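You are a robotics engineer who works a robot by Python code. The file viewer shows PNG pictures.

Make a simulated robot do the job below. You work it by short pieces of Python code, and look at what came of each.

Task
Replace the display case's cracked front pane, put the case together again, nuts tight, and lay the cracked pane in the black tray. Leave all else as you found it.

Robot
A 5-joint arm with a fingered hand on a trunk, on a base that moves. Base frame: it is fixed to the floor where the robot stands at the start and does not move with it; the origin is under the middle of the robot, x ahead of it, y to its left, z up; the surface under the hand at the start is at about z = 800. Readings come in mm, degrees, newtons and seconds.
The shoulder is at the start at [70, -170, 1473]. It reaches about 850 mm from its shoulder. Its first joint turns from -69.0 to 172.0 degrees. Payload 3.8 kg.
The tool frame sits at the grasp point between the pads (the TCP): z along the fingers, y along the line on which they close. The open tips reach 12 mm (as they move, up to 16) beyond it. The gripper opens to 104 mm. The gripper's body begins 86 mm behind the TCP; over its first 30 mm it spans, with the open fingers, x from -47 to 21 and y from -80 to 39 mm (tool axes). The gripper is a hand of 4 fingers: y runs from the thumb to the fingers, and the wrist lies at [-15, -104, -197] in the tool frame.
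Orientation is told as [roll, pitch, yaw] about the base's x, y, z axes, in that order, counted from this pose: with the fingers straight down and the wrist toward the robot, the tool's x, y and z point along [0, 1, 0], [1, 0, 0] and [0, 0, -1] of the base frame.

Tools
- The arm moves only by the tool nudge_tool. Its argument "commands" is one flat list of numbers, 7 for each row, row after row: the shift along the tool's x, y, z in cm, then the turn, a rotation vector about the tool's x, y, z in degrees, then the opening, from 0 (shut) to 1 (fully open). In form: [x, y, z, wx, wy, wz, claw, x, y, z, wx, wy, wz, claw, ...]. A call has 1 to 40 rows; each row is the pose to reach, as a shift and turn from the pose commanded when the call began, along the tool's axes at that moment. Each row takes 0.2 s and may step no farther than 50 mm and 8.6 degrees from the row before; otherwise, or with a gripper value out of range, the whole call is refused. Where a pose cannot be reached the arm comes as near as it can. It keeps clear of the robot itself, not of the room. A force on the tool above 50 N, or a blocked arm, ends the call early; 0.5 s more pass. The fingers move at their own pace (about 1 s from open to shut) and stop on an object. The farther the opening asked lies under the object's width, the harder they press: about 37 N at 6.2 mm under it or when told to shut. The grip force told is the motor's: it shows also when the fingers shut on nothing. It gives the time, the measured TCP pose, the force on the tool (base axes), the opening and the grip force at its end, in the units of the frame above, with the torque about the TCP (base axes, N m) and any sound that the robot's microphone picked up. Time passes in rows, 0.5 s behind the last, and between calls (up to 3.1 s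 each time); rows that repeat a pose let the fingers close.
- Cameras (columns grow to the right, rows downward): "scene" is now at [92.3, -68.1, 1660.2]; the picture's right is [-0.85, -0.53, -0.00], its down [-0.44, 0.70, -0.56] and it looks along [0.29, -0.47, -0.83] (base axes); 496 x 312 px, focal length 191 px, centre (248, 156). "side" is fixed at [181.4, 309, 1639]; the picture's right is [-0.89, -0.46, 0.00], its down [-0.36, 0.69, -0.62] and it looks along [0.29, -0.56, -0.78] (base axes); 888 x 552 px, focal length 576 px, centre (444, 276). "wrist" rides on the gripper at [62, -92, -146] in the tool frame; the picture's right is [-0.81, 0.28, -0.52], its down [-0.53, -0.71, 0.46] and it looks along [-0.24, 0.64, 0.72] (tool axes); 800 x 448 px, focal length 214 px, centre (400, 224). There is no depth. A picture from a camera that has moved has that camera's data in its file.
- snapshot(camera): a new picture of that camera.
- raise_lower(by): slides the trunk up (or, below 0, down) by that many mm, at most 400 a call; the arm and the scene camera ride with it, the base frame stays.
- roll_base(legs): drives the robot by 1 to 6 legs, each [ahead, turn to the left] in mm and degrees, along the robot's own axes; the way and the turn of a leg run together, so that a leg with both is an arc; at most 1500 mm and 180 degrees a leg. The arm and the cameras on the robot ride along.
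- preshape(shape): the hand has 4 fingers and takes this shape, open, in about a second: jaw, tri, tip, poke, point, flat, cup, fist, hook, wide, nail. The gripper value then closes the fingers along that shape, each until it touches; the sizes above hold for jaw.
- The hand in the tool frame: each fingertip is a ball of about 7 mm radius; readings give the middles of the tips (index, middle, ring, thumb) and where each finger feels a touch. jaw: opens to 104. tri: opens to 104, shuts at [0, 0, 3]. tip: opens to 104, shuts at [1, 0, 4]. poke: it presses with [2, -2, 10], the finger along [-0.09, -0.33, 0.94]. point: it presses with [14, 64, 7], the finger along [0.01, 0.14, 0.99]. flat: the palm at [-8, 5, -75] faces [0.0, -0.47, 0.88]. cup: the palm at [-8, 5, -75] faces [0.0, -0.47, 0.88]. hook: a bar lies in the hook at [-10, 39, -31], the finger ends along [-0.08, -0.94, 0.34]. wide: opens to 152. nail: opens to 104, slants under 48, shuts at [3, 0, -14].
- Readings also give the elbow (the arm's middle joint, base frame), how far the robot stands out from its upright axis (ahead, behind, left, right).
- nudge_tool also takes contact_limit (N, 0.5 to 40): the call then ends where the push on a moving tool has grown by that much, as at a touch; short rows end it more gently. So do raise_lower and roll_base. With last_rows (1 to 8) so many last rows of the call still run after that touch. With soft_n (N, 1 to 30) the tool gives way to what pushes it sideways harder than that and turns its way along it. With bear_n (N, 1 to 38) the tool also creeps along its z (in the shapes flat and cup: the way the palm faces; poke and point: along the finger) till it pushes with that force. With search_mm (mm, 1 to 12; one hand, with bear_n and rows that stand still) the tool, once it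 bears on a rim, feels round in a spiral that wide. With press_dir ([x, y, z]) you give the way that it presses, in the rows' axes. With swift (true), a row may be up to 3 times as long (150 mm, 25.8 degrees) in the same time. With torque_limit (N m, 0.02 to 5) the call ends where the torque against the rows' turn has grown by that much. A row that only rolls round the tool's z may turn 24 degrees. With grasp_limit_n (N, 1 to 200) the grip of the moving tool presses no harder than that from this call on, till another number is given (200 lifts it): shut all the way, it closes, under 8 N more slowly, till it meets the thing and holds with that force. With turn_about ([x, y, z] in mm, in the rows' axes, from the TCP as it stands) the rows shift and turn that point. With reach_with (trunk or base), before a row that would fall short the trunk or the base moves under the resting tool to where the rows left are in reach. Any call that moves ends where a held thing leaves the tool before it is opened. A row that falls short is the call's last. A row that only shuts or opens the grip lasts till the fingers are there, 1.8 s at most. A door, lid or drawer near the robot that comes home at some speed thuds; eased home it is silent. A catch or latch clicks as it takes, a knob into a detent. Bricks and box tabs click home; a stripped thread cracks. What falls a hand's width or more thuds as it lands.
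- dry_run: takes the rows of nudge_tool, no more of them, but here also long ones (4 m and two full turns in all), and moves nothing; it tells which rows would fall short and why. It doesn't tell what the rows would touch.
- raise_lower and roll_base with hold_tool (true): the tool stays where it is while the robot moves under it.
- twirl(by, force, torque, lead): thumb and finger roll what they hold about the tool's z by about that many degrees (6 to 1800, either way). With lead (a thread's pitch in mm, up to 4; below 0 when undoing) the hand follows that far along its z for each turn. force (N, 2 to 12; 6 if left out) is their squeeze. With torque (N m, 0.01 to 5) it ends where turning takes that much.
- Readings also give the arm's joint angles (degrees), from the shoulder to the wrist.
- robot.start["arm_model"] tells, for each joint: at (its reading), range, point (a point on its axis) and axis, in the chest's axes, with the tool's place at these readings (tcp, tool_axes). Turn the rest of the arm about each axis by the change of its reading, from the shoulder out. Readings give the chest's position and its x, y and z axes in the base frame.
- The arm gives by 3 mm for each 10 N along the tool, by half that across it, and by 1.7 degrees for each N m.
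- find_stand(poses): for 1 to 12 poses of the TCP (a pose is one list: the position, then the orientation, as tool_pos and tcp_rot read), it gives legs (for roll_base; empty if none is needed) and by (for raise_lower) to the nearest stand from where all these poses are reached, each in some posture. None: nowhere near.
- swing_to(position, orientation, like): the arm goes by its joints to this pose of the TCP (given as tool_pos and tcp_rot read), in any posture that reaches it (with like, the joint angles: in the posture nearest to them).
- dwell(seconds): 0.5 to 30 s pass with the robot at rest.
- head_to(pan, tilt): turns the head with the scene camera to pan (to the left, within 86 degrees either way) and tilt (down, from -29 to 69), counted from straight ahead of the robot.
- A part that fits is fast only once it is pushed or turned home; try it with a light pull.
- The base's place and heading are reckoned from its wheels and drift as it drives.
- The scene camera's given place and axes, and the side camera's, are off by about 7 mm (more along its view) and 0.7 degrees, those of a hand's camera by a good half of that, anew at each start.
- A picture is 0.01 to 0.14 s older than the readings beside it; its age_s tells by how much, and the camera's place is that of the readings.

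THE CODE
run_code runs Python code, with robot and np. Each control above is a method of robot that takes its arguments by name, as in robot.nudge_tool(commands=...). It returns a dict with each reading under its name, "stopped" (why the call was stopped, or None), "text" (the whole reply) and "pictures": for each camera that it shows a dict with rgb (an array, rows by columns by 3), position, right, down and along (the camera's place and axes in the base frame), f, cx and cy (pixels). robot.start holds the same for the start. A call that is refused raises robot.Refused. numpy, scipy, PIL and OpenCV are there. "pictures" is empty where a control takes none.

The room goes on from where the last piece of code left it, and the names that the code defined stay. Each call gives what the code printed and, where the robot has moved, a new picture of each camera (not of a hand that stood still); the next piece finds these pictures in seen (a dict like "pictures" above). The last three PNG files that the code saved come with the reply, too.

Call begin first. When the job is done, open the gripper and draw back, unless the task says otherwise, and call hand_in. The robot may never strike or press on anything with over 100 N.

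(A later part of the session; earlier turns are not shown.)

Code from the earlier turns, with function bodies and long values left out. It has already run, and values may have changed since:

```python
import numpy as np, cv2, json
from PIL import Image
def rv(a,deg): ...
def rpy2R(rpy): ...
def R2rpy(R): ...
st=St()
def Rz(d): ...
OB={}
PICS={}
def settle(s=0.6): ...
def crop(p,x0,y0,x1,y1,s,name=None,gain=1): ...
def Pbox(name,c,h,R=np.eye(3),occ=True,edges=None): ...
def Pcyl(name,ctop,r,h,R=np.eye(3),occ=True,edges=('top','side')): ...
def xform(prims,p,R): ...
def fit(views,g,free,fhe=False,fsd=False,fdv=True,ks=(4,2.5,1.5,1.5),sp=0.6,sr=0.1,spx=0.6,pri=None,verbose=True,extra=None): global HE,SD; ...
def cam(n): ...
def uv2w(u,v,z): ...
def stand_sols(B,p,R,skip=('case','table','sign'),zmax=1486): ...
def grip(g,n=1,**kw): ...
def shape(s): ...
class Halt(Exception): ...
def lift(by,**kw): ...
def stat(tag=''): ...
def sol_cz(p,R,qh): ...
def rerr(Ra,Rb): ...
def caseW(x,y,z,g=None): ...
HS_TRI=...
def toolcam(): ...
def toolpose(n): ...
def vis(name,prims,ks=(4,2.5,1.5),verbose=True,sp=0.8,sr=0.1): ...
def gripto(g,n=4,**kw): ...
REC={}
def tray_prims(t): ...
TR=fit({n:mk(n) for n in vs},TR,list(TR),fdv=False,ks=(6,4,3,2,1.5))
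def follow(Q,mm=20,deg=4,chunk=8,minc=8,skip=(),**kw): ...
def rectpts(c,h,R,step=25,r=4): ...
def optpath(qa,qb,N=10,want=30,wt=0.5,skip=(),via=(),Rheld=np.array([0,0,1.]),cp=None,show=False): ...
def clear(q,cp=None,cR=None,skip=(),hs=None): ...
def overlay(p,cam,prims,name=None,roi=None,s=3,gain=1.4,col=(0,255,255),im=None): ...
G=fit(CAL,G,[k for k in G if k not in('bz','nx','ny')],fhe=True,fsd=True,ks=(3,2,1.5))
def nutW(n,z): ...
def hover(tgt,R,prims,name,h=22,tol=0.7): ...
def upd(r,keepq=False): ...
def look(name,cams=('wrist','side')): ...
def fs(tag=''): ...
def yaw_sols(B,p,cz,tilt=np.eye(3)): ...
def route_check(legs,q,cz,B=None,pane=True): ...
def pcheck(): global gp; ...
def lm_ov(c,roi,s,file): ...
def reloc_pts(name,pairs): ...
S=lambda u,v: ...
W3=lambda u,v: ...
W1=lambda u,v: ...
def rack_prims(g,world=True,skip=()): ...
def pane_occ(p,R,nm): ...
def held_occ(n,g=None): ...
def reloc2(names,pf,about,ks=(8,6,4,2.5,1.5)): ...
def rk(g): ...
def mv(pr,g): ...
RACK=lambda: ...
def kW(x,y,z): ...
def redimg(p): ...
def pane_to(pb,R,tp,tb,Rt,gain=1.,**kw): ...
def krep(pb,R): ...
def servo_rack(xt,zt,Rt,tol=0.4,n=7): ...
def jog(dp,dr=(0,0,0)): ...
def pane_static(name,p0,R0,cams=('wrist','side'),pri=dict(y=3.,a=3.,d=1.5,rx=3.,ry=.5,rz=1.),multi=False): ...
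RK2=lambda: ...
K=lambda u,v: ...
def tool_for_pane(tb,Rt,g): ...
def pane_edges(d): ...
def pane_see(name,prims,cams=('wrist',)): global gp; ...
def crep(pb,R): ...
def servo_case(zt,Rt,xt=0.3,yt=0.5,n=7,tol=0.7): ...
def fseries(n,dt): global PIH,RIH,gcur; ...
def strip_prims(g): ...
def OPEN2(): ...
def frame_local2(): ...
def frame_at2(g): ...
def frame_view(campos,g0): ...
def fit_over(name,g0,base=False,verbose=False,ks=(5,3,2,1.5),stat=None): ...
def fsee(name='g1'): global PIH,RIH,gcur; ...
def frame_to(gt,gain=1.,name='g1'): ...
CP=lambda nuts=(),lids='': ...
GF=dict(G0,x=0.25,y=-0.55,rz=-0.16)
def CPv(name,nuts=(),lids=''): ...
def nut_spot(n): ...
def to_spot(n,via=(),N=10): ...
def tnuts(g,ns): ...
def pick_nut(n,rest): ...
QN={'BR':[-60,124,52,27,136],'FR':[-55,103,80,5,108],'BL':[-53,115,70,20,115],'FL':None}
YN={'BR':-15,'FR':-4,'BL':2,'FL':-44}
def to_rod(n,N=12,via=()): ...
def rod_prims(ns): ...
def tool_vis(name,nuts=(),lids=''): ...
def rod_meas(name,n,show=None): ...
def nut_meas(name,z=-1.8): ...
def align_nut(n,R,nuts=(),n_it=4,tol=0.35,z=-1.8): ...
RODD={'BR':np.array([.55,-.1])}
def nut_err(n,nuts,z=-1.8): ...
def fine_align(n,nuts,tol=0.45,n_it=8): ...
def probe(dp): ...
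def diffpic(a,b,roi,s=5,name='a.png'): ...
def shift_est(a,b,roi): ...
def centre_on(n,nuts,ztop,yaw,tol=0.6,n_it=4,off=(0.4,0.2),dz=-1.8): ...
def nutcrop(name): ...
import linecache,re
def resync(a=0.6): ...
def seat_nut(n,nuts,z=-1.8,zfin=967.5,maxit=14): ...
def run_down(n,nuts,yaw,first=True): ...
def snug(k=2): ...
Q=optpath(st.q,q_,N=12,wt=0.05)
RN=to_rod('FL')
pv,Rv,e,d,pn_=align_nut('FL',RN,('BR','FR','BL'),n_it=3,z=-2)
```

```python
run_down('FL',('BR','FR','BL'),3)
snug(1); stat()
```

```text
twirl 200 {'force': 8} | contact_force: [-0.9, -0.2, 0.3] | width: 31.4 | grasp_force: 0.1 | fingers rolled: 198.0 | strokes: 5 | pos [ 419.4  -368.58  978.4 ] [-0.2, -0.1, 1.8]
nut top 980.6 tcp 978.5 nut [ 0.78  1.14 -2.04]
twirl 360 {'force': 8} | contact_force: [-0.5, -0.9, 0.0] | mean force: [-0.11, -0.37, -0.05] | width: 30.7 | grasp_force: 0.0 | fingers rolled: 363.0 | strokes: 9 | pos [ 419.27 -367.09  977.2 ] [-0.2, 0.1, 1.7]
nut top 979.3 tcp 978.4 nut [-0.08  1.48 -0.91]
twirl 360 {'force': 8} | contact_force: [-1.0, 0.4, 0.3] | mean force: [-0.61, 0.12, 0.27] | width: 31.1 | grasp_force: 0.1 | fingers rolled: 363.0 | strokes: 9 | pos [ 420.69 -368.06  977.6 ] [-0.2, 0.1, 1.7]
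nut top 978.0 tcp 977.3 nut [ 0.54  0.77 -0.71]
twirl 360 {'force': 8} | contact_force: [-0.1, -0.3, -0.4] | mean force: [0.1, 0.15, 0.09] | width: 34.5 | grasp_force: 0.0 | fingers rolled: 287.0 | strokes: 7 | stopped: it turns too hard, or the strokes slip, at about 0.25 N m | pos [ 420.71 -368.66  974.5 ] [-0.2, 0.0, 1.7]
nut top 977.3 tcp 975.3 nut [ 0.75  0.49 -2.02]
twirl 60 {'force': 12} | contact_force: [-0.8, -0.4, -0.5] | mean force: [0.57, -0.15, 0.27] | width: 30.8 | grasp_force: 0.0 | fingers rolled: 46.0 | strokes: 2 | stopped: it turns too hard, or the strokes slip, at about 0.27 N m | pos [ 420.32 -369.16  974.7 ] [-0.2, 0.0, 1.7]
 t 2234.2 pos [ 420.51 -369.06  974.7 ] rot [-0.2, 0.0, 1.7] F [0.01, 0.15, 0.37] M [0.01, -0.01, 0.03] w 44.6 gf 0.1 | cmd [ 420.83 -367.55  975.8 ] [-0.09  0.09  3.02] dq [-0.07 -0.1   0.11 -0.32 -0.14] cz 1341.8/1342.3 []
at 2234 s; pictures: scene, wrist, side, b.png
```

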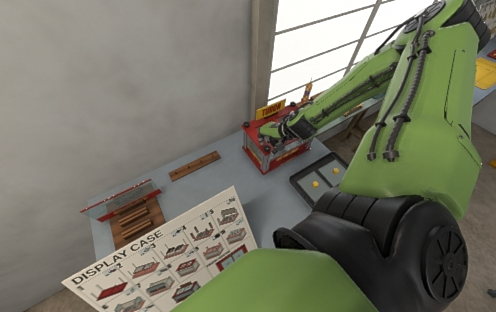

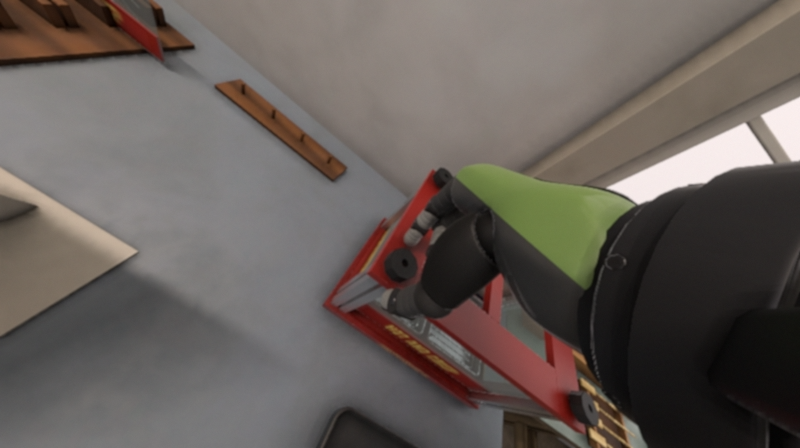

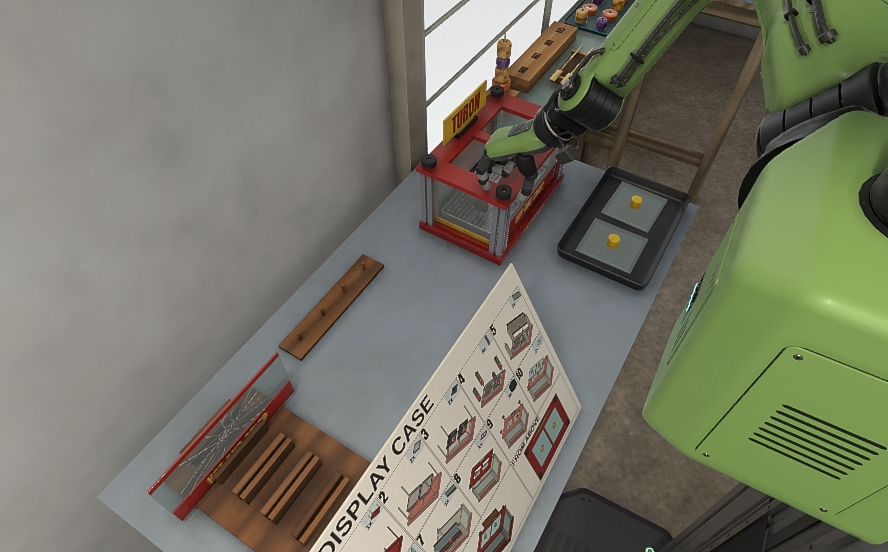

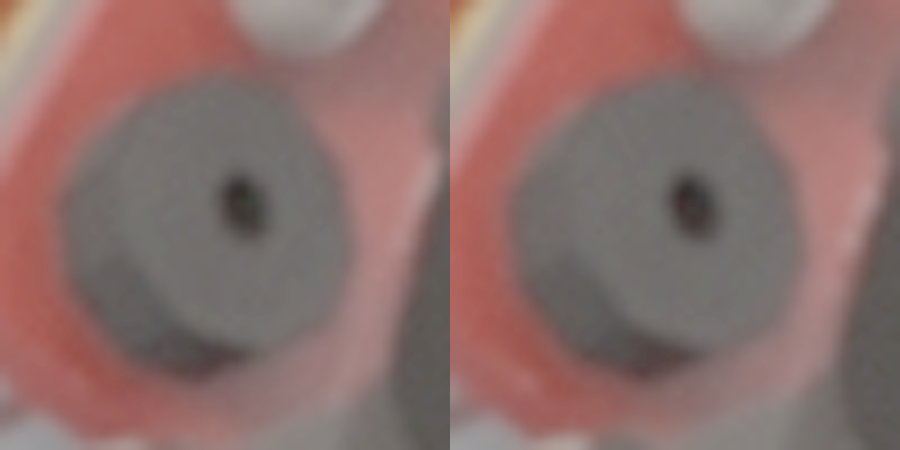

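```python
lift(1486.6-st.cz); settle(); look('e1')
a=crop(PICS['s0_side'],400,60,600,280,3); b=crop(PICS['e1_side'],400,60,600,280,3); Image.fromarray(np.hstack([a,b])).save('a.png')
srcs={k:''.join(v[2]) for k,v in linecache.cache.items() if str(k).startswith('code') and len(v)>2}
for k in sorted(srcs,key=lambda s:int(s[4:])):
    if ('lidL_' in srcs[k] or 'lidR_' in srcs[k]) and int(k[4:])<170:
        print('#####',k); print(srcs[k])
```

```text
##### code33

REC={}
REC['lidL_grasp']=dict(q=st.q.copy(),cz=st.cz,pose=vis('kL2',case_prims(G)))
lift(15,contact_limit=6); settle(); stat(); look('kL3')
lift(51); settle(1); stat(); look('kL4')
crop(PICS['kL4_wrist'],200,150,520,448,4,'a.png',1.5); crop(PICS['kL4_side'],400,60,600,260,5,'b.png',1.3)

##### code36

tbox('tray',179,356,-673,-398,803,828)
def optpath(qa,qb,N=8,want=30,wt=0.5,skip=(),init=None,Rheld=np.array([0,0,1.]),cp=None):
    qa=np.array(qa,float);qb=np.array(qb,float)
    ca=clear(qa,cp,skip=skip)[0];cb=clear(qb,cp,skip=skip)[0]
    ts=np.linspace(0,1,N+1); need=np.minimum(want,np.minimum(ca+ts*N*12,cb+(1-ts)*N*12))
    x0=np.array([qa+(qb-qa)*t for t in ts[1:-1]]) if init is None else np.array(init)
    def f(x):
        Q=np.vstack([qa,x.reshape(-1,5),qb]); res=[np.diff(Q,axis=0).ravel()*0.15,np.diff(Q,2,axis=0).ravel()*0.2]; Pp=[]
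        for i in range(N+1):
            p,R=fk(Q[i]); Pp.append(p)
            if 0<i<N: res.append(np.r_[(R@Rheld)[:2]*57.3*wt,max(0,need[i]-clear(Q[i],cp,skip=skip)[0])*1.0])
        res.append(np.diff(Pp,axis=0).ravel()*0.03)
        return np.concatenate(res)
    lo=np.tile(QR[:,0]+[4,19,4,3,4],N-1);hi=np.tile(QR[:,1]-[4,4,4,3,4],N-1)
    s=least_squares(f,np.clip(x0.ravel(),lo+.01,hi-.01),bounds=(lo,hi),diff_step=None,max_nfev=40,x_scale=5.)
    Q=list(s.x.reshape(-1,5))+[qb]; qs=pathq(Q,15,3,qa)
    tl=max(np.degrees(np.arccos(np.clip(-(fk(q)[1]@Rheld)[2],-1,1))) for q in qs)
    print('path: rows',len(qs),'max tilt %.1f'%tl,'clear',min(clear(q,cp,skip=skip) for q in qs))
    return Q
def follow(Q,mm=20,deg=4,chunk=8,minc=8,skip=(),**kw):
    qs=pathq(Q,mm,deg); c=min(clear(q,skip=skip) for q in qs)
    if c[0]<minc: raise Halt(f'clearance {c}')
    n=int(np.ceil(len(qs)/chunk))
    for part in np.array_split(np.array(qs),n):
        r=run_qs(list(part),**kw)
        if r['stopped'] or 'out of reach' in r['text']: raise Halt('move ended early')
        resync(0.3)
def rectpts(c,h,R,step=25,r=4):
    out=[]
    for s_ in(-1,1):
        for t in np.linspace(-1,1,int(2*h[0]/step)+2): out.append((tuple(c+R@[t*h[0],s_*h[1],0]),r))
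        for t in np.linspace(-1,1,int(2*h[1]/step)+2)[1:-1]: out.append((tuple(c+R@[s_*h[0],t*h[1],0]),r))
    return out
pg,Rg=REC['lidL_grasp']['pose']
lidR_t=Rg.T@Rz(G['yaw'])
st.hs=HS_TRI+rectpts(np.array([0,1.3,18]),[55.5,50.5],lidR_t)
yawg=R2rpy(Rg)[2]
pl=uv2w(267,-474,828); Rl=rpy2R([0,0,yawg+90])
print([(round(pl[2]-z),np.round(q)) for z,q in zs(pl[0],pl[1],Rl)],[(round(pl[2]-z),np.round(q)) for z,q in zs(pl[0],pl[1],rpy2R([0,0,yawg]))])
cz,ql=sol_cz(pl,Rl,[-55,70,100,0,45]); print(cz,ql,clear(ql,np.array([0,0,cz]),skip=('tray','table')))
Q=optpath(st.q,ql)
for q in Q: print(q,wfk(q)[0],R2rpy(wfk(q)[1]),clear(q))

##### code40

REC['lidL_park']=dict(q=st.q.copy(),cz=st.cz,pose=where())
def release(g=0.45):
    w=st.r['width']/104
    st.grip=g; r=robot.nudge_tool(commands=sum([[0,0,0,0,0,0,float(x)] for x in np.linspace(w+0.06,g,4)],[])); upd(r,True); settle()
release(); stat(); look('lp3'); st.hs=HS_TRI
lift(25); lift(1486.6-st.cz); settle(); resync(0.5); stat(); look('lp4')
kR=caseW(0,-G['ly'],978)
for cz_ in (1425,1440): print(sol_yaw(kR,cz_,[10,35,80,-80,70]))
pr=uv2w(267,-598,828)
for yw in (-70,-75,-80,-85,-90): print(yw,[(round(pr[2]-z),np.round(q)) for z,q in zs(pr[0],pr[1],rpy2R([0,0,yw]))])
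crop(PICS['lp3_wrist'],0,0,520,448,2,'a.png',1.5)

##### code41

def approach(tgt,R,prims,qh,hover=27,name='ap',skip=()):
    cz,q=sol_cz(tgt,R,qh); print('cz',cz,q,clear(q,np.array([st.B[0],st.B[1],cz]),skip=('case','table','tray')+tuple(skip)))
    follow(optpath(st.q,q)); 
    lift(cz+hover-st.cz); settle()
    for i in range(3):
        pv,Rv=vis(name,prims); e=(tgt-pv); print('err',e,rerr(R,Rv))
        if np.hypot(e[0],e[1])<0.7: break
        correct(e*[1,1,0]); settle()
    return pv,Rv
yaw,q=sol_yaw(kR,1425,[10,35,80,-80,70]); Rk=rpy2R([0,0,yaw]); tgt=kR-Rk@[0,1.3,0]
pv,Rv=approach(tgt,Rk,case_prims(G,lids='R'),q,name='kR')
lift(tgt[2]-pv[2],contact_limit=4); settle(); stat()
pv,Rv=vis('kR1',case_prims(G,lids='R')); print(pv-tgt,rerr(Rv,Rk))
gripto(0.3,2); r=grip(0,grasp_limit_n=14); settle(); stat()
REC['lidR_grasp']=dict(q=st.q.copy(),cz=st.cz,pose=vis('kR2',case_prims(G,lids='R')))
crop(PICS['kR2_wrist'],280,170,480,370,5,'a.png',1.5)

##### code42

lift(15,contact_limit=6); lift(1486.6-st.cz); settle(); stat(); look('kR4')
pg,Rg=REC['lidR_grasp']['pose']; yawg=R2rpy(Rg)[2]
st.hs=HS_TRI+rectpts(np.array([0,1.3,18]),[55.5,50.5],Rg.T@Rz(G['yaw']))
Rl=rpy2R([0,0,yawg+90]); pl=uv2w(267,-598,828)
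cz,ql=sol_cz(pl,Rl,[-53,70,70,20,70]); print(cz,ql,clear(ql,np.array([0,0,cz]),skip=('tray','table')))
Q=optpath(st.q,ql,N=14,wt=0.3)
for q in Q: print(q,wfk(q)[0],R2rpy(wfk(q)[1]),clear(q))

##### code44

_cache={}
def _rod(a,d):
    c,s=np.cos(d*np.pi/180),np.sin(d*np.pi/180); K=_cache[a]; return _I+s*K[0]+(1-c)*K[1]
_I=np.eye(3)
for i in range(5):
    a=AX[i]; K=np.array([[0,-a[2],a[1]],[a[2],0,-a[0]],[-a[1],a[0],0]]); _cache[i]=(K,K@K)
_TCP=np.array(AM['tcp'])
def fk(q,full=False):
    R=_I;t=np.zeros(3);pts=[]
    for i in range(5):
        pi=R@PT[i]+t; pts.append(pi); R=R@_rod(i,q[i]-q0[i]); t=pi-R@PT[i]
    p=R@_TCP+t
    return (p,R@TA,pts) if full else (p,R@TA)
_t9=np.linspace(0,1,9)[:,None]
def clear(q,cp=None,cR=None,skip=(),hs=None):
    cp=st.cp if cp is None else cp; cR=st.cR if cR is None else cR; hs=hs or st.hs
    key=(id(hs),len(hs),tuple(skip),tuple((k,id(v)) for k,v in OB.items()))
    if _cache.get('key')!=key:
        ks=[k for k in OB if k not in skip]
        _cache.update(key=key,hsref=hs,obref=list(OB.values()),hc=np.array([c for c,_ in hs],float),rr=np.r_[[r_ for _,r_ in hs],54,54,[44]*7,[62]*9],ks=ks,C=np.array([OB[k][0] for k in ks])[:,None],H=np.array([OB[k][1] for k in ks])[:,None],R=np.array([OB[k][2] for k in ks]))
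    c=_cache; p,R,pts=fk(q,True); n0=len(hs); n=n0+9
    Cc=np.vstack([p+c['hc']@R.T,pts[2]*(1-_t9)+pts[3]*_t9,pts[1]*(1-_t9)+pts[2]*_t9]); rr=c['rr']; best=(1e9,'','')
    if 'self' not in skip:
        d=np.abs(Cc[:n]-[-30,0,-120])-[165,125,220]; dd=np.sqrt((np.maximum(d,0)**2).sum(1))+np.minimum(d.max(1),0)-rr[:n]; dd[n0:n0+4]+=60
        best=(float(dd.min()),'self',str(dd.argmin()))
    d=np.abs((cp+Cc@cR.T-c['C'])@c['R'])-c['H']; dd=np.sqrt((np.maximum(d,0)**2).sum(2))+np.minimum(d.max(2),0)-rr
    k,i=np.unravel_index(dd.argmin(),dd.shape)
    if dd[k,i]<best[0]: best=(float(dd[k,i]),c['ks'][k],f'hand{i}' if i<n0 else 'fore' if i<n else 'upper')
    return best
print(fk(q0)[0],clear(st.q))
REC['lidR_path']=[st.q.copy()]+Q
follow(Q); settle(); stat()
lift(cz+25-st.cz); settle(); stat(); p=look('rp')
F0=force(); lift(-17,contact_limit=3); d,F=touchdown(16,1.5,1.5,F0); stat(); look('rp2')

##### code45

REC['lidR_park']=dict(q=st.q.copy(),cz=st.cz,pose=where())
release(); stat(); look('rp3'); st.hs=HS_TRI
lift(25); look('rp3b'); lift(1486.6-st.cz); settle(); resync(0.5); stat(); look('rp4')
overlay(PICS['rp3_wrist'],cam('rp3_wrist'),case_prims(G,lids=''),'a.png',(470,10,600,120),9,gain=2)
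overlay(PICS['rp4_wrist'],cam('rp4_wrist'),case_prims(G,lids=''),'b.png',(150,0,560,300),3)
at 2237 s; pictures: scene, wrist, side, a.png
```

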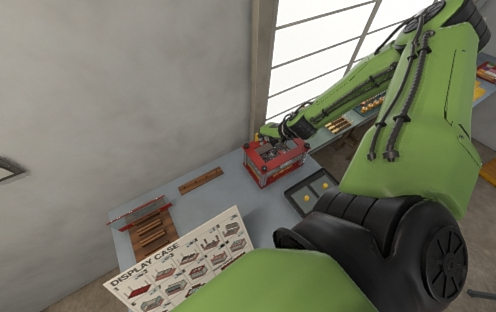

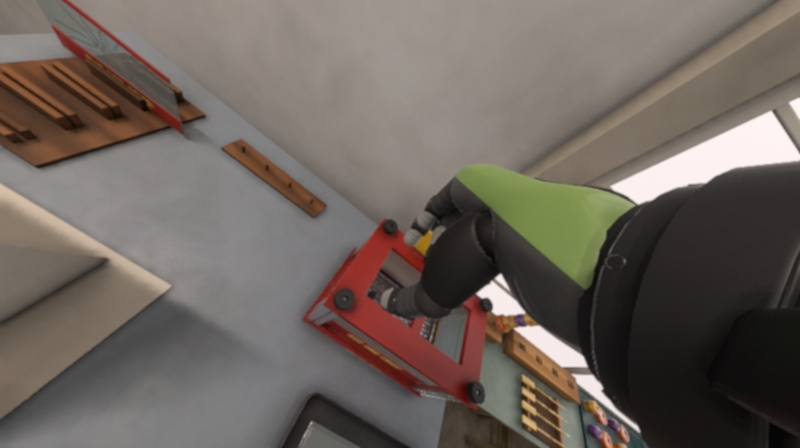

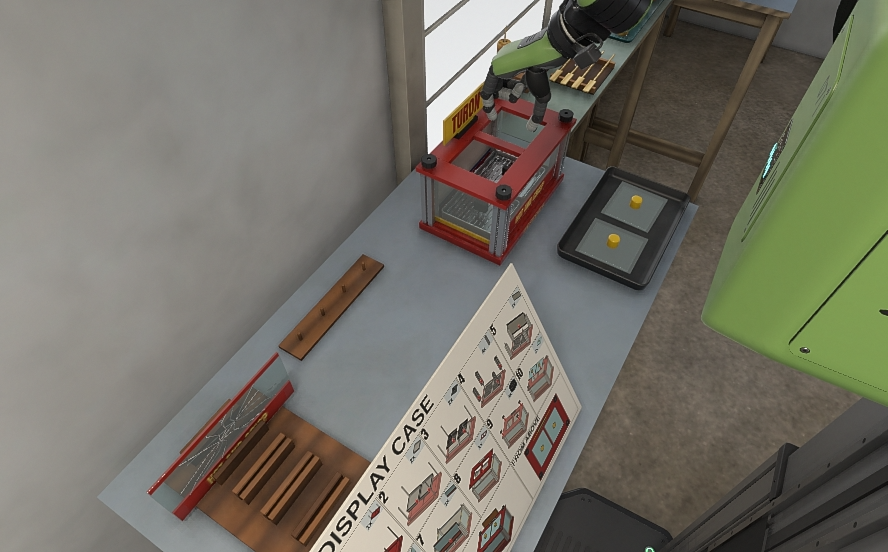

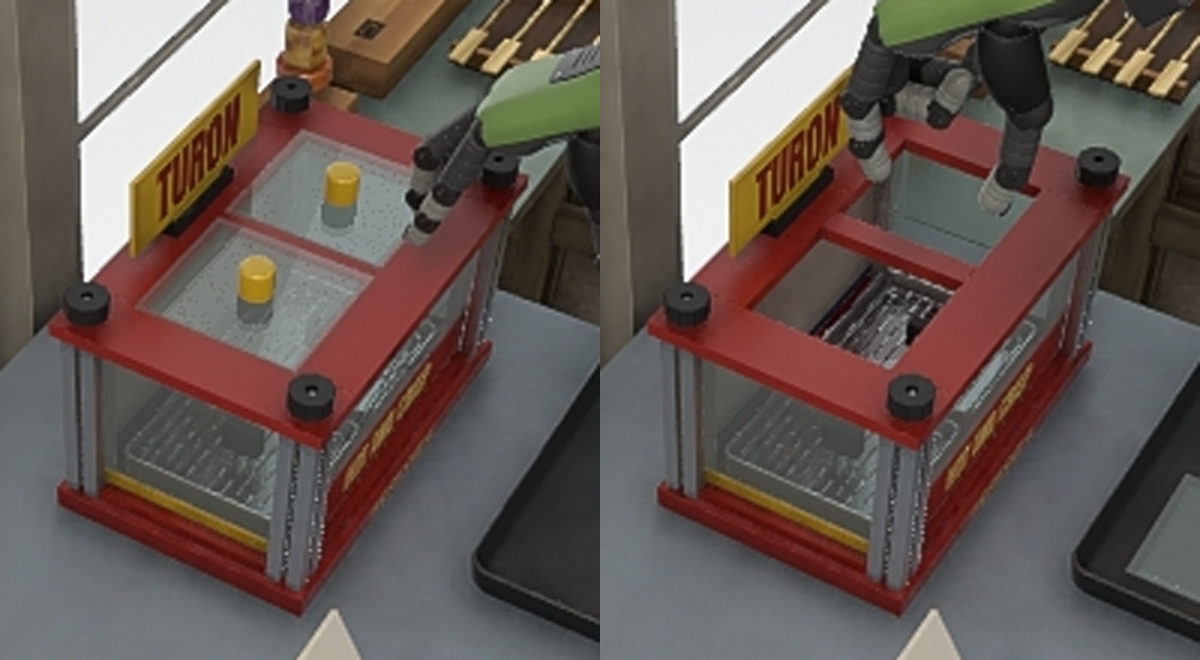

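```python
shape('tri'); st.hs=HS_TRI; grip(0.45,2); settle()
Rl=rpy2R([0,0,4.7]); pl=uv2w(267,-598,827)
cz,ql=sol_cz(pl,Rl,REC['lidR_park']['q']); print(cz,ql,clear(ql,np.array([st.B[0],st.B[1],cz]),skip=('tray','table','lids')))
Q=optpath(st.q,ql,N=8,wt=0.1,show=True)
follow(Q,minc=20); settle()
lift(cz+70-st.cz); settle(); look('lr0')
def lid_prims(x,y,z,yaw,name='lid',knob=True,plate=True):
    o=[]
    if plate: o.append(Pbox(name,[x,y,z-(G['kz']-G['lz'])-1.5],[G['lx'],G['lhy'],1.5],Rz(yaw),occ=False,edges='sil'))
    if knob: o.append(Pcyl('k'+name,[x,y,z],G['kr'],G['kz']-G['lz']))
    return o
pL=uv2w(267,-472,0); pR=uv2w(267,-598,0)
LD=dict(xL=pL[0],yL=pL[1],aL=-4.2,xR=pR[0],yR=pR[1],aR=85.8,z=831.5)
def tlids(g,ns='LR'): return sum([lid_prims(g['x'+n],g['y'+n],g['z'],g['a'+n],'lid'+n) for n in ns],[])
overlay(PICS['lr0_wrist'],cam('lr0_wrist'),tlids(LD)+tray_prims(TR)+CPv('lr0_wrist',('FL','FR','BL','BR')),'a.png',(60,0,620,448),2.2);
overlay(PICS['e1_side'],cam('e1_side'),tlids(LD)+tray_prims(TR),'b.png',(545,155,705,300),6);
```

```text
1319.660646232932 [-54.08  75.58  66.85  26.87  70.76] (92.75726972471143, 'case', 'hand3')
path: rows 28 max tilt 2.6 clear 48.4 ('case', 'hand1') ends 130.6 105.1
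   [-53.07 109.91 112.67 -19.34 106.51] [ 409.04 -400.19 1098.57] [0.51 1.09 3.34] 108 case hand1
   [-53.96 104.21 106.65 -12.85 100.78] [ 392.87 -433.48 1077.73] [1.   1.74 3.69] 87 case hand1
   [-54.6   98.77 100.48  -6.29  95.23] [ 372.84 -466.76 1058.63] [1.35 2.04 4.04] 67 case hand1
   [-54.98  93.6   94.16   0.34  89.92] [ 349.14 -499.47 1041.47] [1.56 2.04 4.36] 52 case hand1
   [-55.12  88.71  87.64   7.02  84.85] [ 322.   -531.17 1026.38] [1.58 1.77 4.6 ] 50 case hand1
   [-55.01  84.1   80.92  13.7   80.01] [ 291.72 -561.51 1013.5 ] [1.36 1.3  4.73] 64 case hand3
   [-54.66  79.74  73.98  20.33  75.34] [ 258.58 -590.11 1002.84] [0.82 0.68 4.75] 79 case hand3
   [-54.08  75.58  66.85  26.87  70.76] [ 222.5  -616.06  994.07] [-0.01 -0.    4.7 ] 105 case hand3
at 2249 s; pictures: scene, wrist, side, a.png, b.png
```

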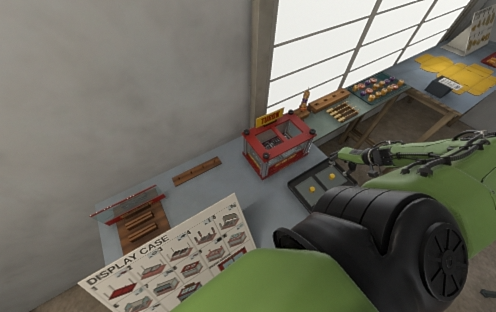

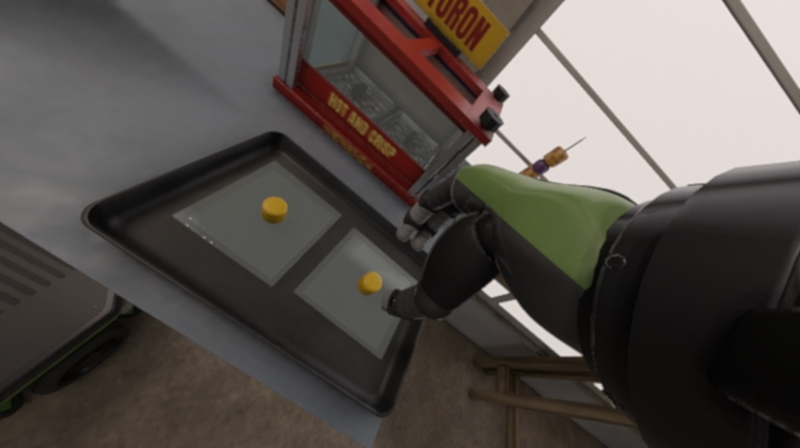

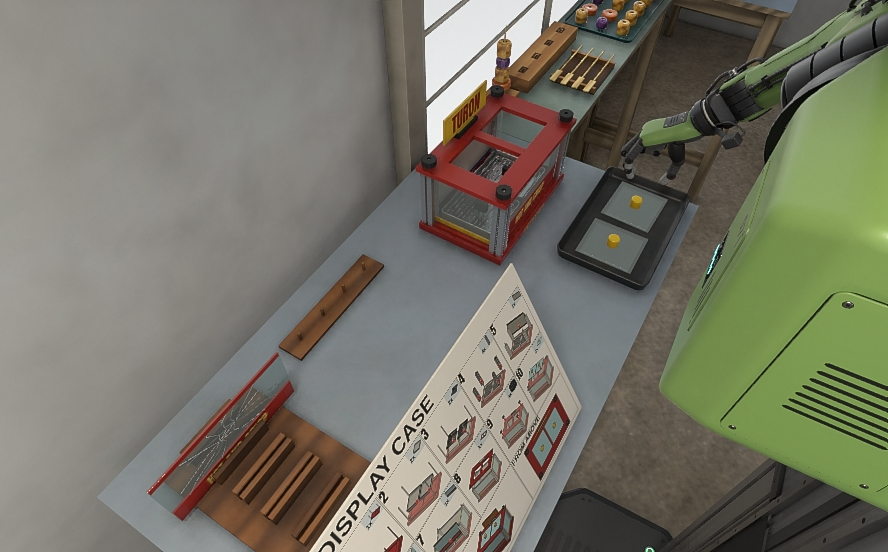

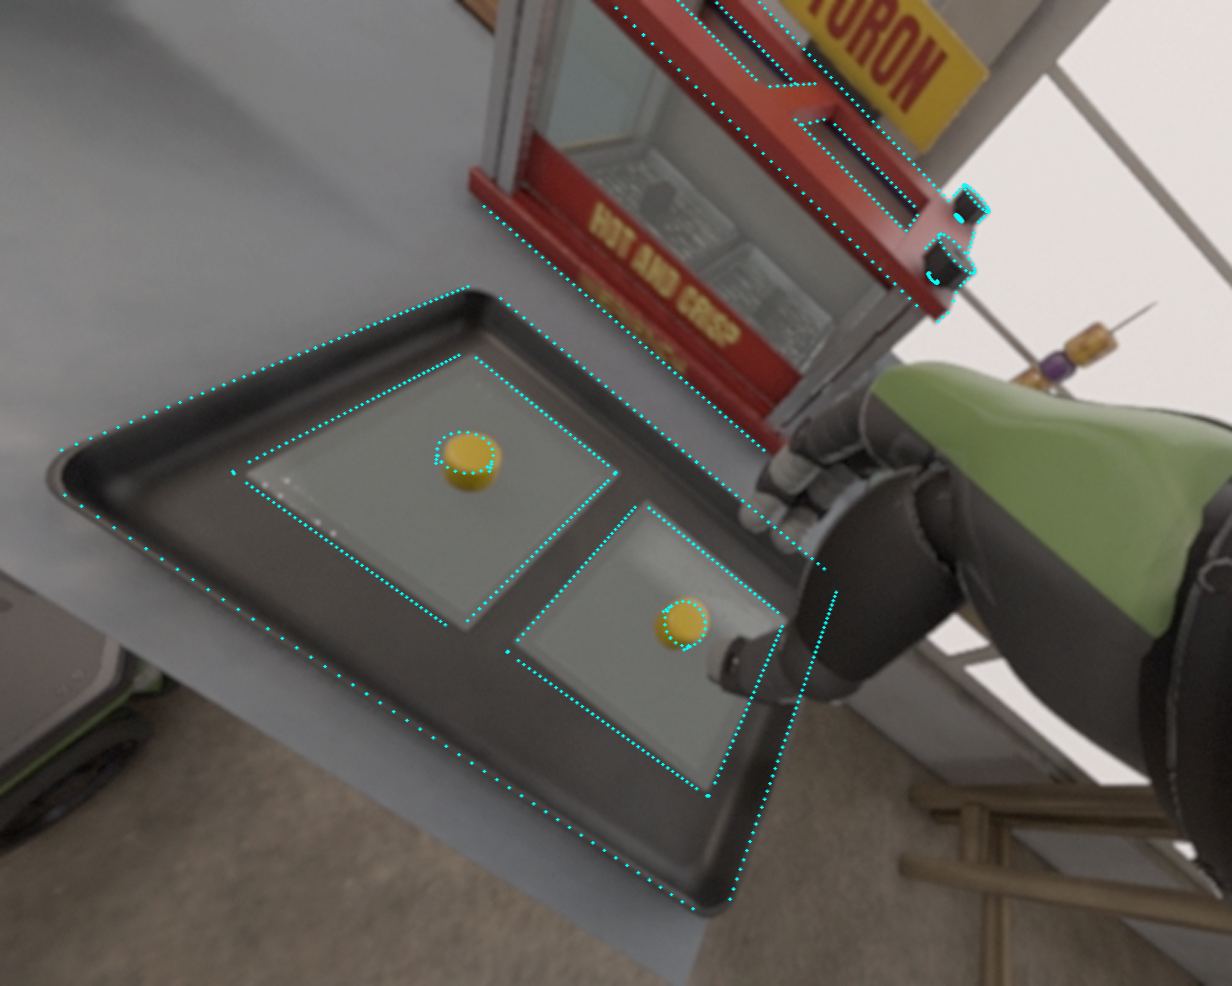

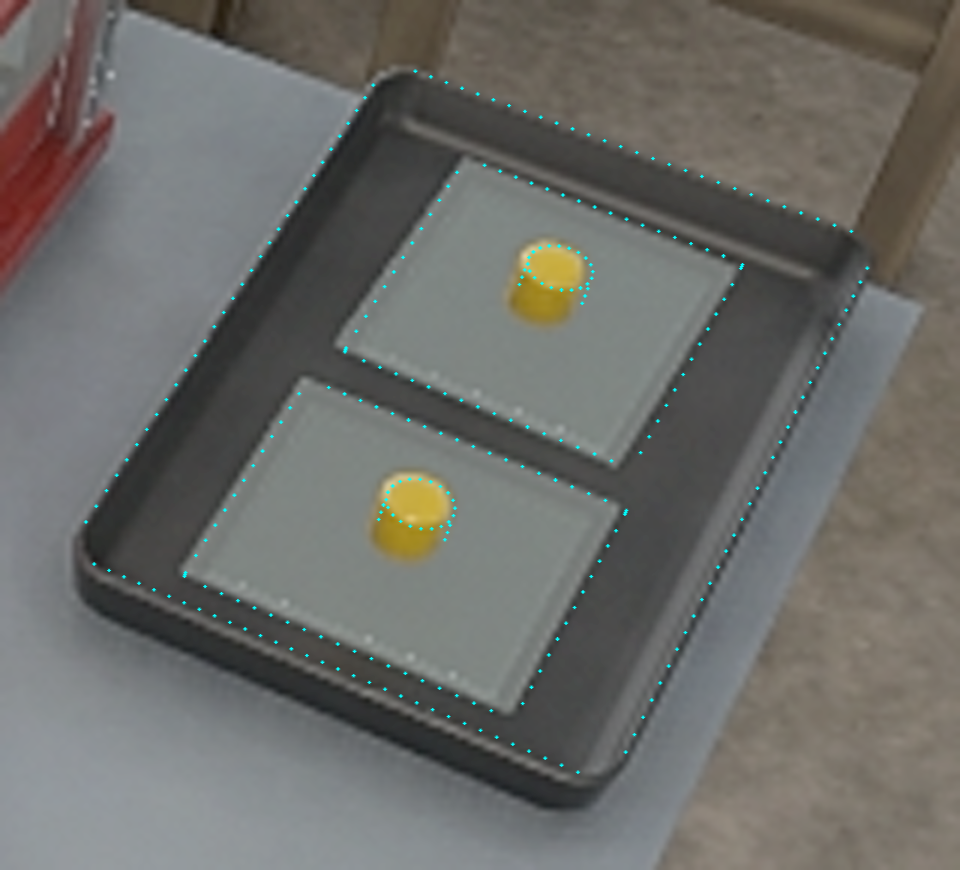

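```python
NUTS=('FL','FR','BL','BR')
LD=fit({'lr0_wrist':lambda g:tlids(g)+CPv('lr0_wrist',NUTS),'e1_side':lambda g:tlids(g)},LD,list(LD),sp=0.8)
def pick_lid(n,rest,yaw):
    R=rpy2R([0,0,yaw]); tgt=np.array([LD['x'+n],LD['y'+n],LD['z']-4.3])-R@[0,1.3,0]
    look('l2'); pr=tlids(LD,rest)+CPv('l2_wrist',NUTS,'' if len(rest)==2 else 'R')
    pv,Rv=hover(tgt,R,pr,'l2',h=24,tol=0.7)
    r=lift(-(pv-tgt)[2],contact_limit=2); settle()
    if r['stopped']: raise Halt('touch')
    pv,Rv=vis('l3',pr,verbose=False); e=tgt-pv; print('at knob',e,rerr(R,Rv))
    if np.hypot(e[0],e[1])>0.9: jog(e*[.8,.8,0])
    if abs(e[2])>0.8: lift(e[2]*.8)
    gripto(0.3,2,grasp_limit_n=14); grip(0,grasp_limit_n=14); upd(robot.dwell(seconds=0.8),True); fs()
    look('l4'); lift(4); lift(26); settle(); fs(); look('l5')
    if st.r['width']<10: raise Halt('no lid')
pick_lid('R','LR',LD['aR']-85.8+4.7)
crop(PICS['l5_wrist'],240,150,520,400,4,'a.png',1.5);
```

```text
xL=233.55(0.17) yL=-492.79(0.24) aL=-3.86(0.16) xR=225.22(0.19) yR=-616.66(0.29) aR=84.05(0.19) z=830.42(0.23)
   lr0_wrist 340 / 368 med 0.16 [-0.35, 0.13, 0.13, -0.12, -0.04, -0.0]
   e1_side 110 / 110 med 0.16 
err [  2.21  -0.33 -24.64] [-0.04  0.09 -1.7 ] med 0.22 n 324
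err [ -0.42  -0.56 -24.22] [-0.01  0.08 -1.69] med 0.23 n 328
err [  0.27   0.44 -24.16] [ 0.08  0.12 -1.63] med 0.21 n 327
at knob [-0.49  0.54  0.43] [-0.11  0.05 -1.72]
 t 2260.0 z 825.8 F [0.35, 0.11, -0.26] M [-0.01, -0.02, -0.01] w 13.8 gf 9.7 tips [[8.8, 13.9, 4.4], [-9.4, 13.2, 4.2], [-25.1, -6.6, -63.3], [0.5, -14.7, 2.7]] ['touch: [[5.9, 10.5, 4.4], [-5.9, 9.1, 4.3], -, [0.0, -10.6, 3.8]]']
 t 2262.3 z 857.0 F [0.22, -0.2, -1.45] M [-0.04, 0.01, 0.01] w 13.0 gf 14.0 tips [[7.3, 14.6, 3.9], [-9.4, 13.8, 4.2], [-25.0, -4.2, -65.5], [0.0, -14.5, 2.9]] ['touch: [[5.3, 9.4, 4.6], [-7.2, 8.5, 5.3], -, [0.3, -10.1, 3.3]]']
at 2262 s; pictures: scene, wrist, side, a.png
```

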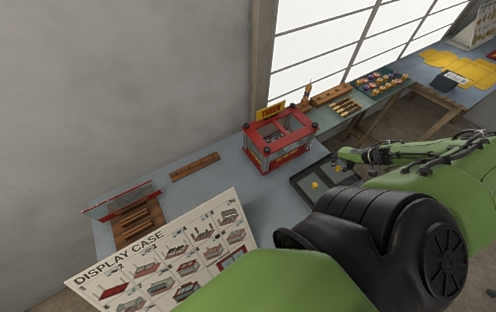

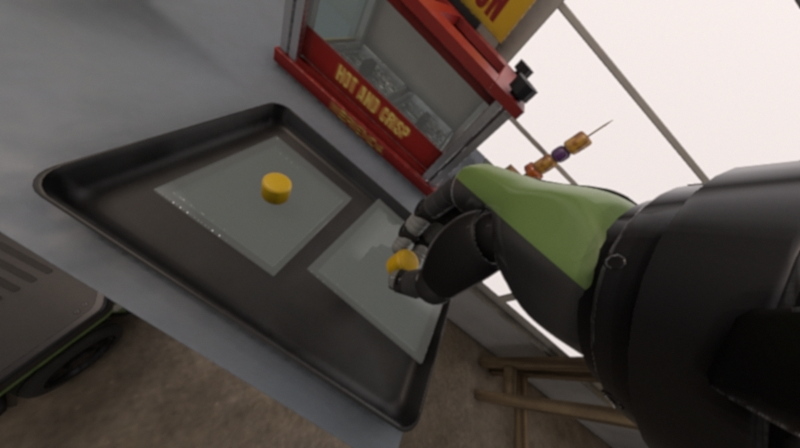

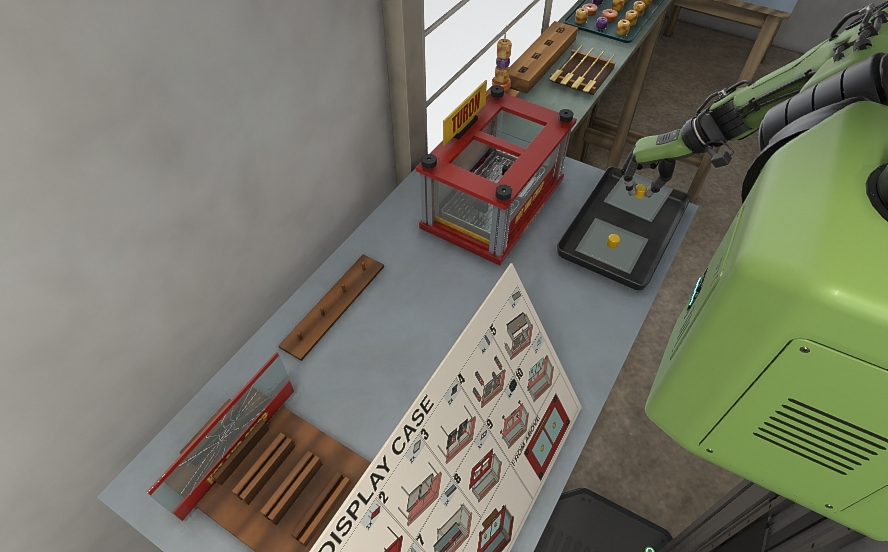

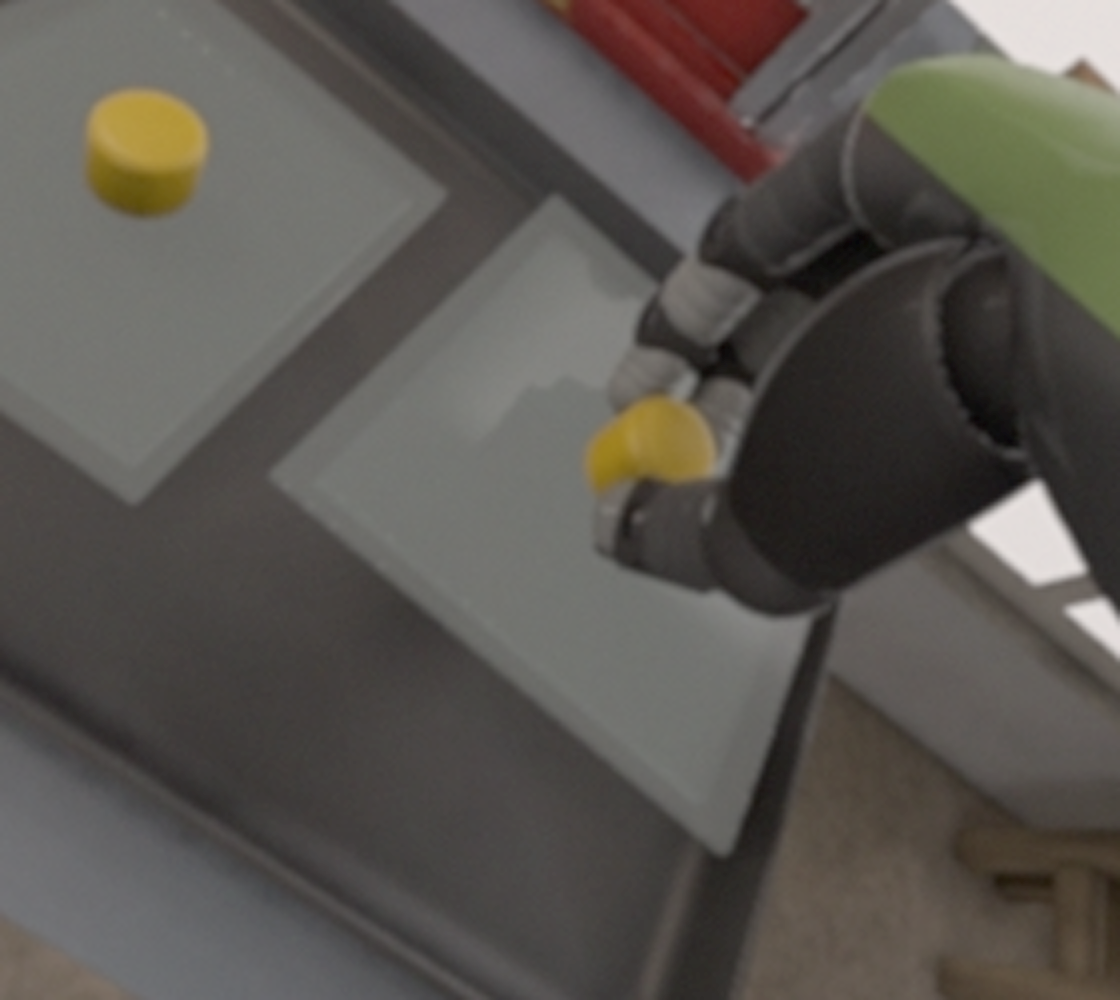

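```python
FLIP=np.diag([1,-1,-1.])
def lid_tool(g):
    Rl=rv([1,0,0],g['rx'])@rv([0,1,0],g['ry'])@rv([0,0,1],g['a'])@FLIP
    return np.array([g['x'],g['y'],g['z']]),Rl
def held_lid(name,g0,verbose=True,pri=None):
    p=PICS[name]; tc=dict(toolcam()); pp=dict(p); pp['cam']='tool'
    for k in('position','right','down','along'): pp[k]=tc[k]
    PICS['_tool']=pp
    pr=lambda g: xform(lid_prims(0,0,0,0),*lid_tool(g))
    g=fit({'_tool':pr},g0,['x','y','z','rx','ry','a'],fdv=False,ks=(5,3,2,1.5),pri=pri or dict(x=1.5,y=1,z=0.7,rx=2,ry=2,a=5),verbose=verbose)
    return g,pr(g)
Rt=rpy2R([0,0,4.7]); M=Rt.T@Rz(LD['aR'])@FLIP; a0=np.degrees(np.arctan2(M[1,0],M[0,0])); print(a0,M)
HL,pr_=held_lid('l5_wrist',dict(x=0,y=1.3,z=-4.3,rx=0,ry=0,a=a0))
overlay(PICS['_tool'],toolcam(),pr_,'a.png',(280,170,480,380),5,gain=1.5);
def lid_target(n,g,dz=0,yaw_add=0):
    c,Rl=lid_tool(g); W=Rz(G['yaw']+GF['rz']+yaw_add); R=W@Rl.T
    p=caseW(GF['x'],GF['y']+(1 if n=='L' else -1)*54.25,G['kz']+dz)-R@c
    return p,R
p,R=lid_target('R',HL); print(p,R2rpy(R))
c,Rl=lid_tool(HL); st.hs=HS_TRI+rectpts(c+[0,0,22],[55.5,50.5],Rl)
cz,q=sol_cz(p,R,REC['lidR_grasp']['q']); print(cz,q,[ (c_,clear(q,np.array([st.B[0],st.B[1],c_]),skip=('case','frame'))) for c_ in (cz,1486)])
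print(np.round(REC['lidR_path']))
lift(1486.6-st.cz); settle()
Q=optpath(st.q,q,N=14,wt=0.3,via=REC['lidR_path'][::-1][1:-1],show=True)
```

```text
10.651057594277022 [[ 0.98 -0.18  0.  ]
 [ 0.18  0.98  0.  ]
 [ 0.    0.    1.  ]]
x=0.26(0.23) y=1.60(0.15) z=-5.00(0.29) rx=1.30(0.35) ry=-0.78(0.60) a=12.06(0.22)
   _tool 54 / 54 med 0.07 
[ 481.51 -549.94  977.43] [  0.78  -1.3  -82.33]
1390.4333377407602 [ 18.59  38.13  79.1  -87.64  72.  ] [(np.float64(1390.4333377407602), (11.103978644749558, 'sign', 'hand25')), (1486, (26.091691236335247, 'sign', 'hand25'))]
[[ 18.  38.  73. -84.  76.]
 [  9.  38.  85. -88.  79.]
 [ -1.  39.  97. -90.  84.]
 [-10.  42. 108. -91.  88.]
 [-20.  45. 116. -89.  91.]
 [-29.  48. 120. -84.  94.]
 [-36.  51. 119. -76.  96.]
 [-41.  55. 115. -64.  95.]
 [-44.  58. 110. -52.  94.]
 [-46.  61. 103. -39.  91.]
 [-48.  65.  96. -25.  87.]
 [-50.  67.  88. -11.  83.]
 [-51.  70.  80.   2.  79.]
 [-53.  72.  72.  16.  75.]
 [-54.  74.  64.  29.  70.]]
path: rows 46 max tilt 4.4 clear 26.6 ('sign', 'hand25') ends 101.2 26.6
   [-52.61  73.25  74.37  14.01  75.26] [ 235.67 -594.4   977.62] [-0.05  0.04 -3.83] 84 frame hand15
   [-51.13  70.48  81.84   0.93  79.32] [ 245.08 -570.76  965.48] [ -0.1    0.01 -12.54] 70 frame hand15
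   [-49.5   67.42  89.11 -12.25  83.13] [ 252.19 -546.86  958.93] [ -0.14  -0.15 -21.46] 61 case hand15
   [-47.56  64.04  96.06 -25.44  86.56] [ 257.47 -523.42  957.9 ] [ -0.16  -0.43 -30.49] 54 case hand15
   [-45.17  60.38 102.55 -38.51  89.48] [ 261.88 -501.33  962.27] [ -0.17  -0.81 -39.46] 50 case hand15
   [-42.12  56.62 108.34 -51.27  91.71] [ 266.8  -481.93  971.69] [ -0.21  -1.31 -48.12] 48 frame hand15
   [-38.19  53.   113.06 -63.42  93.04] [ 273.94 -467.19  985.44] [ -0.38  -1.99 -56.12] 44 case hand15
   [-33.03  49.8  116.07 -74.38  93.19] [ 286.1  -459.55 1002.25] [ -0.66  -2.96 -63.13] 37 case hand15
   [-25.84  46.97 116.47 -82.93  91.84] [ 310.9  -459.96 1021.14] [ -0.16  -4.19 -68.84] 30 case hand15
   [-17.19  43.62 112.91 -88.13  89.  ] [ 342.32 -466.53 1031.29] [  0.57  -4.27 -73.76] 31 case hand25
   [ -8.27  40.47 106.   -90.58  85.18] [ 374.67 -478.41 1032.88] [  0.42  -3.2  -77.66] 32 case hand24
   [  0.77  38.66  97.53 -90.95  80.91] [ 410.86 -497.25 1039.07] [  0.17  -2.29 -80.11] 39 case hand25
   [  9.72  38.04  88.4  -89.78  76.47] [ 447.33 -522.19 1052.78] [  0.22  -1.74 -81.52] 45 sign hand15
   [ 18.59  38.13  79.1  -87.64  72.  ] [ 481.56 -550.06 1073.74] [  0.78  -1.32 -82.33] 27 sign hand25
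at 2265 s; pictures: scene, wrist, side, a.png
```

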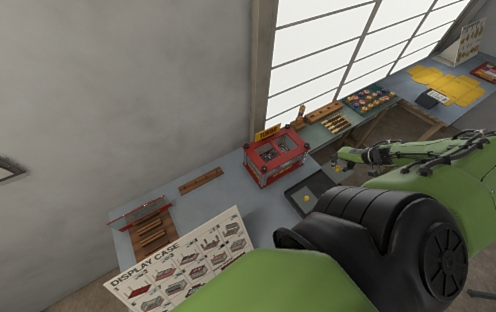

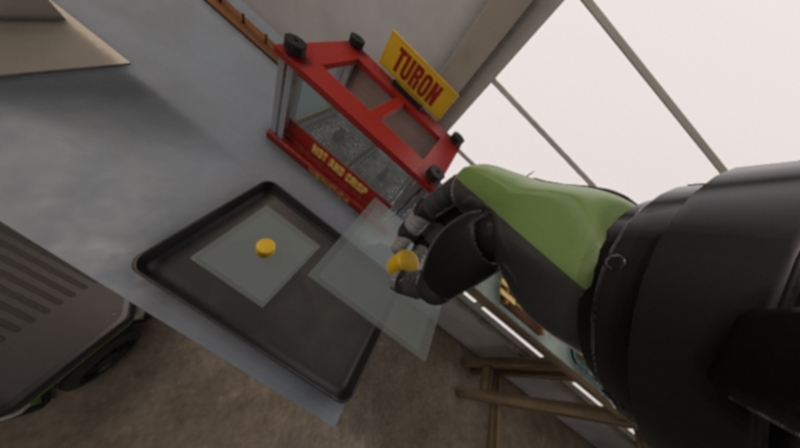

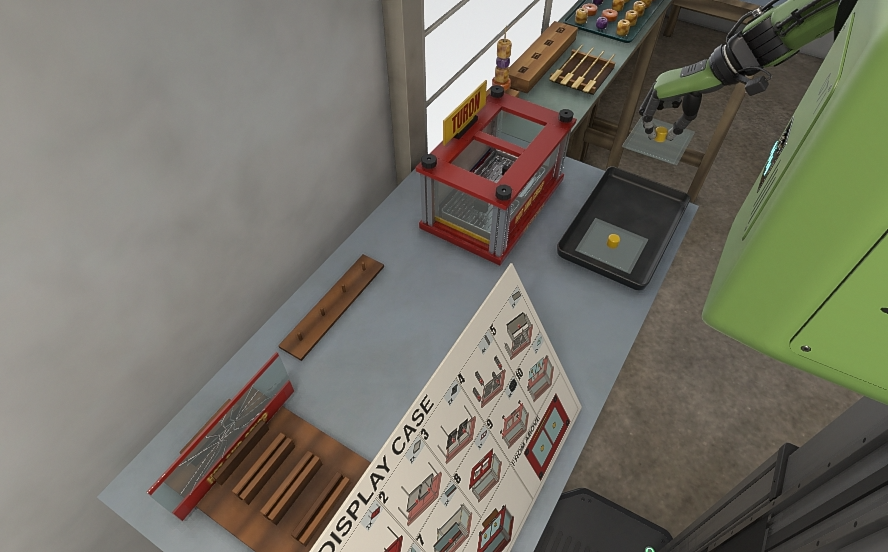

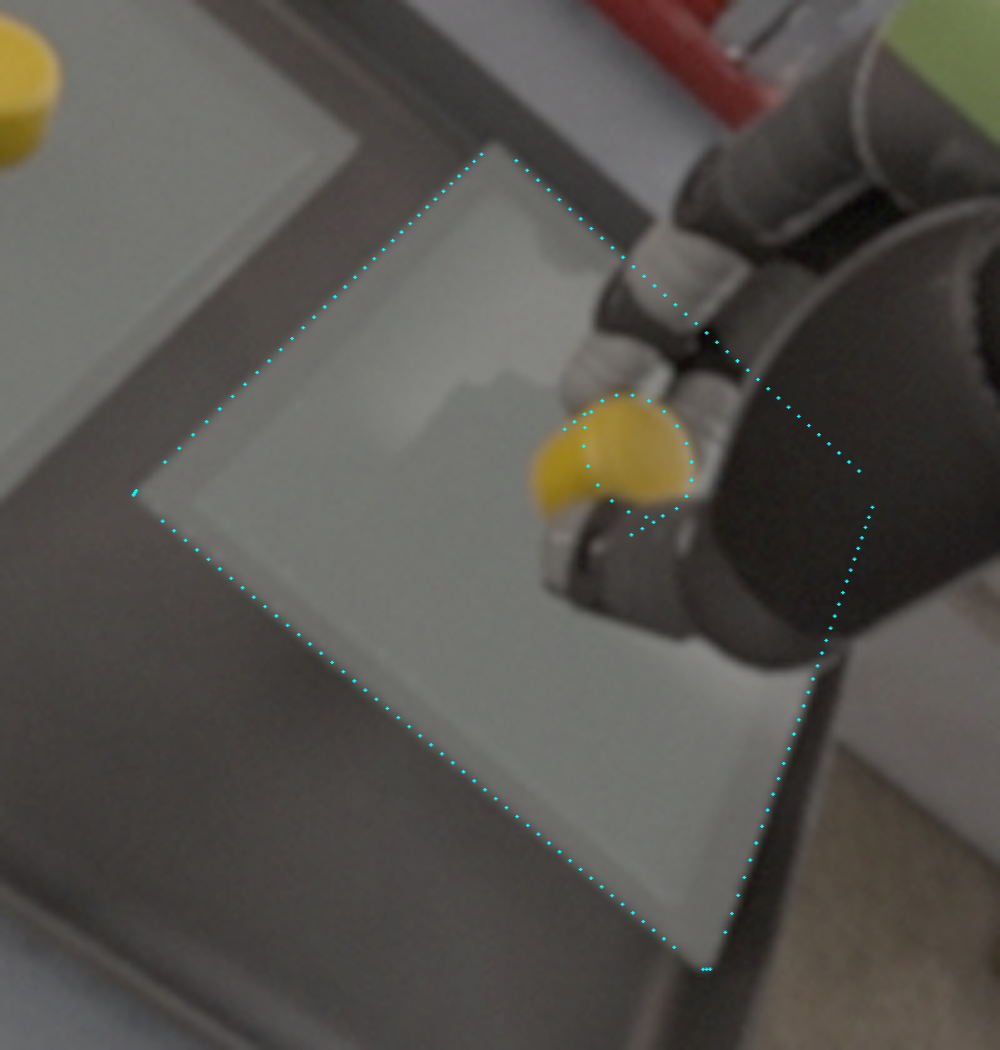

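```python
follow(Q,minc=20); settle(); fs()
assert st.r['width']>9
def lid_see(n,g0,lids,name='l6'):
    look(name); pn=name+'_wrist'; pr=CPv(pn,NUTS,lids)
    fit({pn:lambda g:pr},{},[],ks=(4,2.5,1.5),sp=.8,sr=.1,verbose=False); pv,Rv=toolpose(pn)
    g,_=held_lid(pn,g0,verbose=False,pri=dict(x=.8,y=.8,z=.4,rx=1,ry=1,a=2))
    c,Rl=lid_tool(g); cw=pv+Rv@c; Rw=Rv@Rl
    tgt=caseW(GF['x'],GF['y']+(1 if n=='L' else -1)*54.25,G['kz']); W=Rz(G['yaw']+GF['rz'])
    e=tgt-(cw+Rw@[0,0,-22]+[0,0,22]); er=rerr(W,Rw)
    print('lid',{k:round(v,2) for k,v in g.items()},'n',len(st.E['_tool']),'| err',e,'rot',er)
    return g,e,er,pv,Rv
lift(cz+45-st.cz); settle()
HL,e,er,pv,Rv=lid_see('R',HL,'')
overlay(PICS['l6_wrist'],cam('l6_wrist'),CPv('l6_wrist',NUTS)+xform(xform(lid_prims(0,0,0,0),*lid_tool(HL)),pv,Rv),'a.png',(220,120,540,440),3.3,gain=1.5);
```

```text
t 2275.6 z 1072.1 F [-0.06, -0.16, -0.94] M [0.0, 0.01, 0.01] w 13.4 gf 14.6 tips [[7.4, 14.3, 3.6], [-9.4, 13.8, 4.2], [-25.0, -4.2, -65.5], [0.1, -14.4, 3.0]] ['touch: [[4.9, 10.1, 4.1], [-6.4, 9.7, 3.5], -, [-1.0, -9.9, 1.8]]']
lid {'x': 0.03, 'y': 1.45, 'z': -5.05, 'rx': 1.35, 'ry': 0.57, 'a': 9.4} n 48 | err [ -1.72   1.47 -42.81] rot [-0.34  1.6  -2.78]
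at 2277 s; pictures: scene, wrist, side, a.png
```

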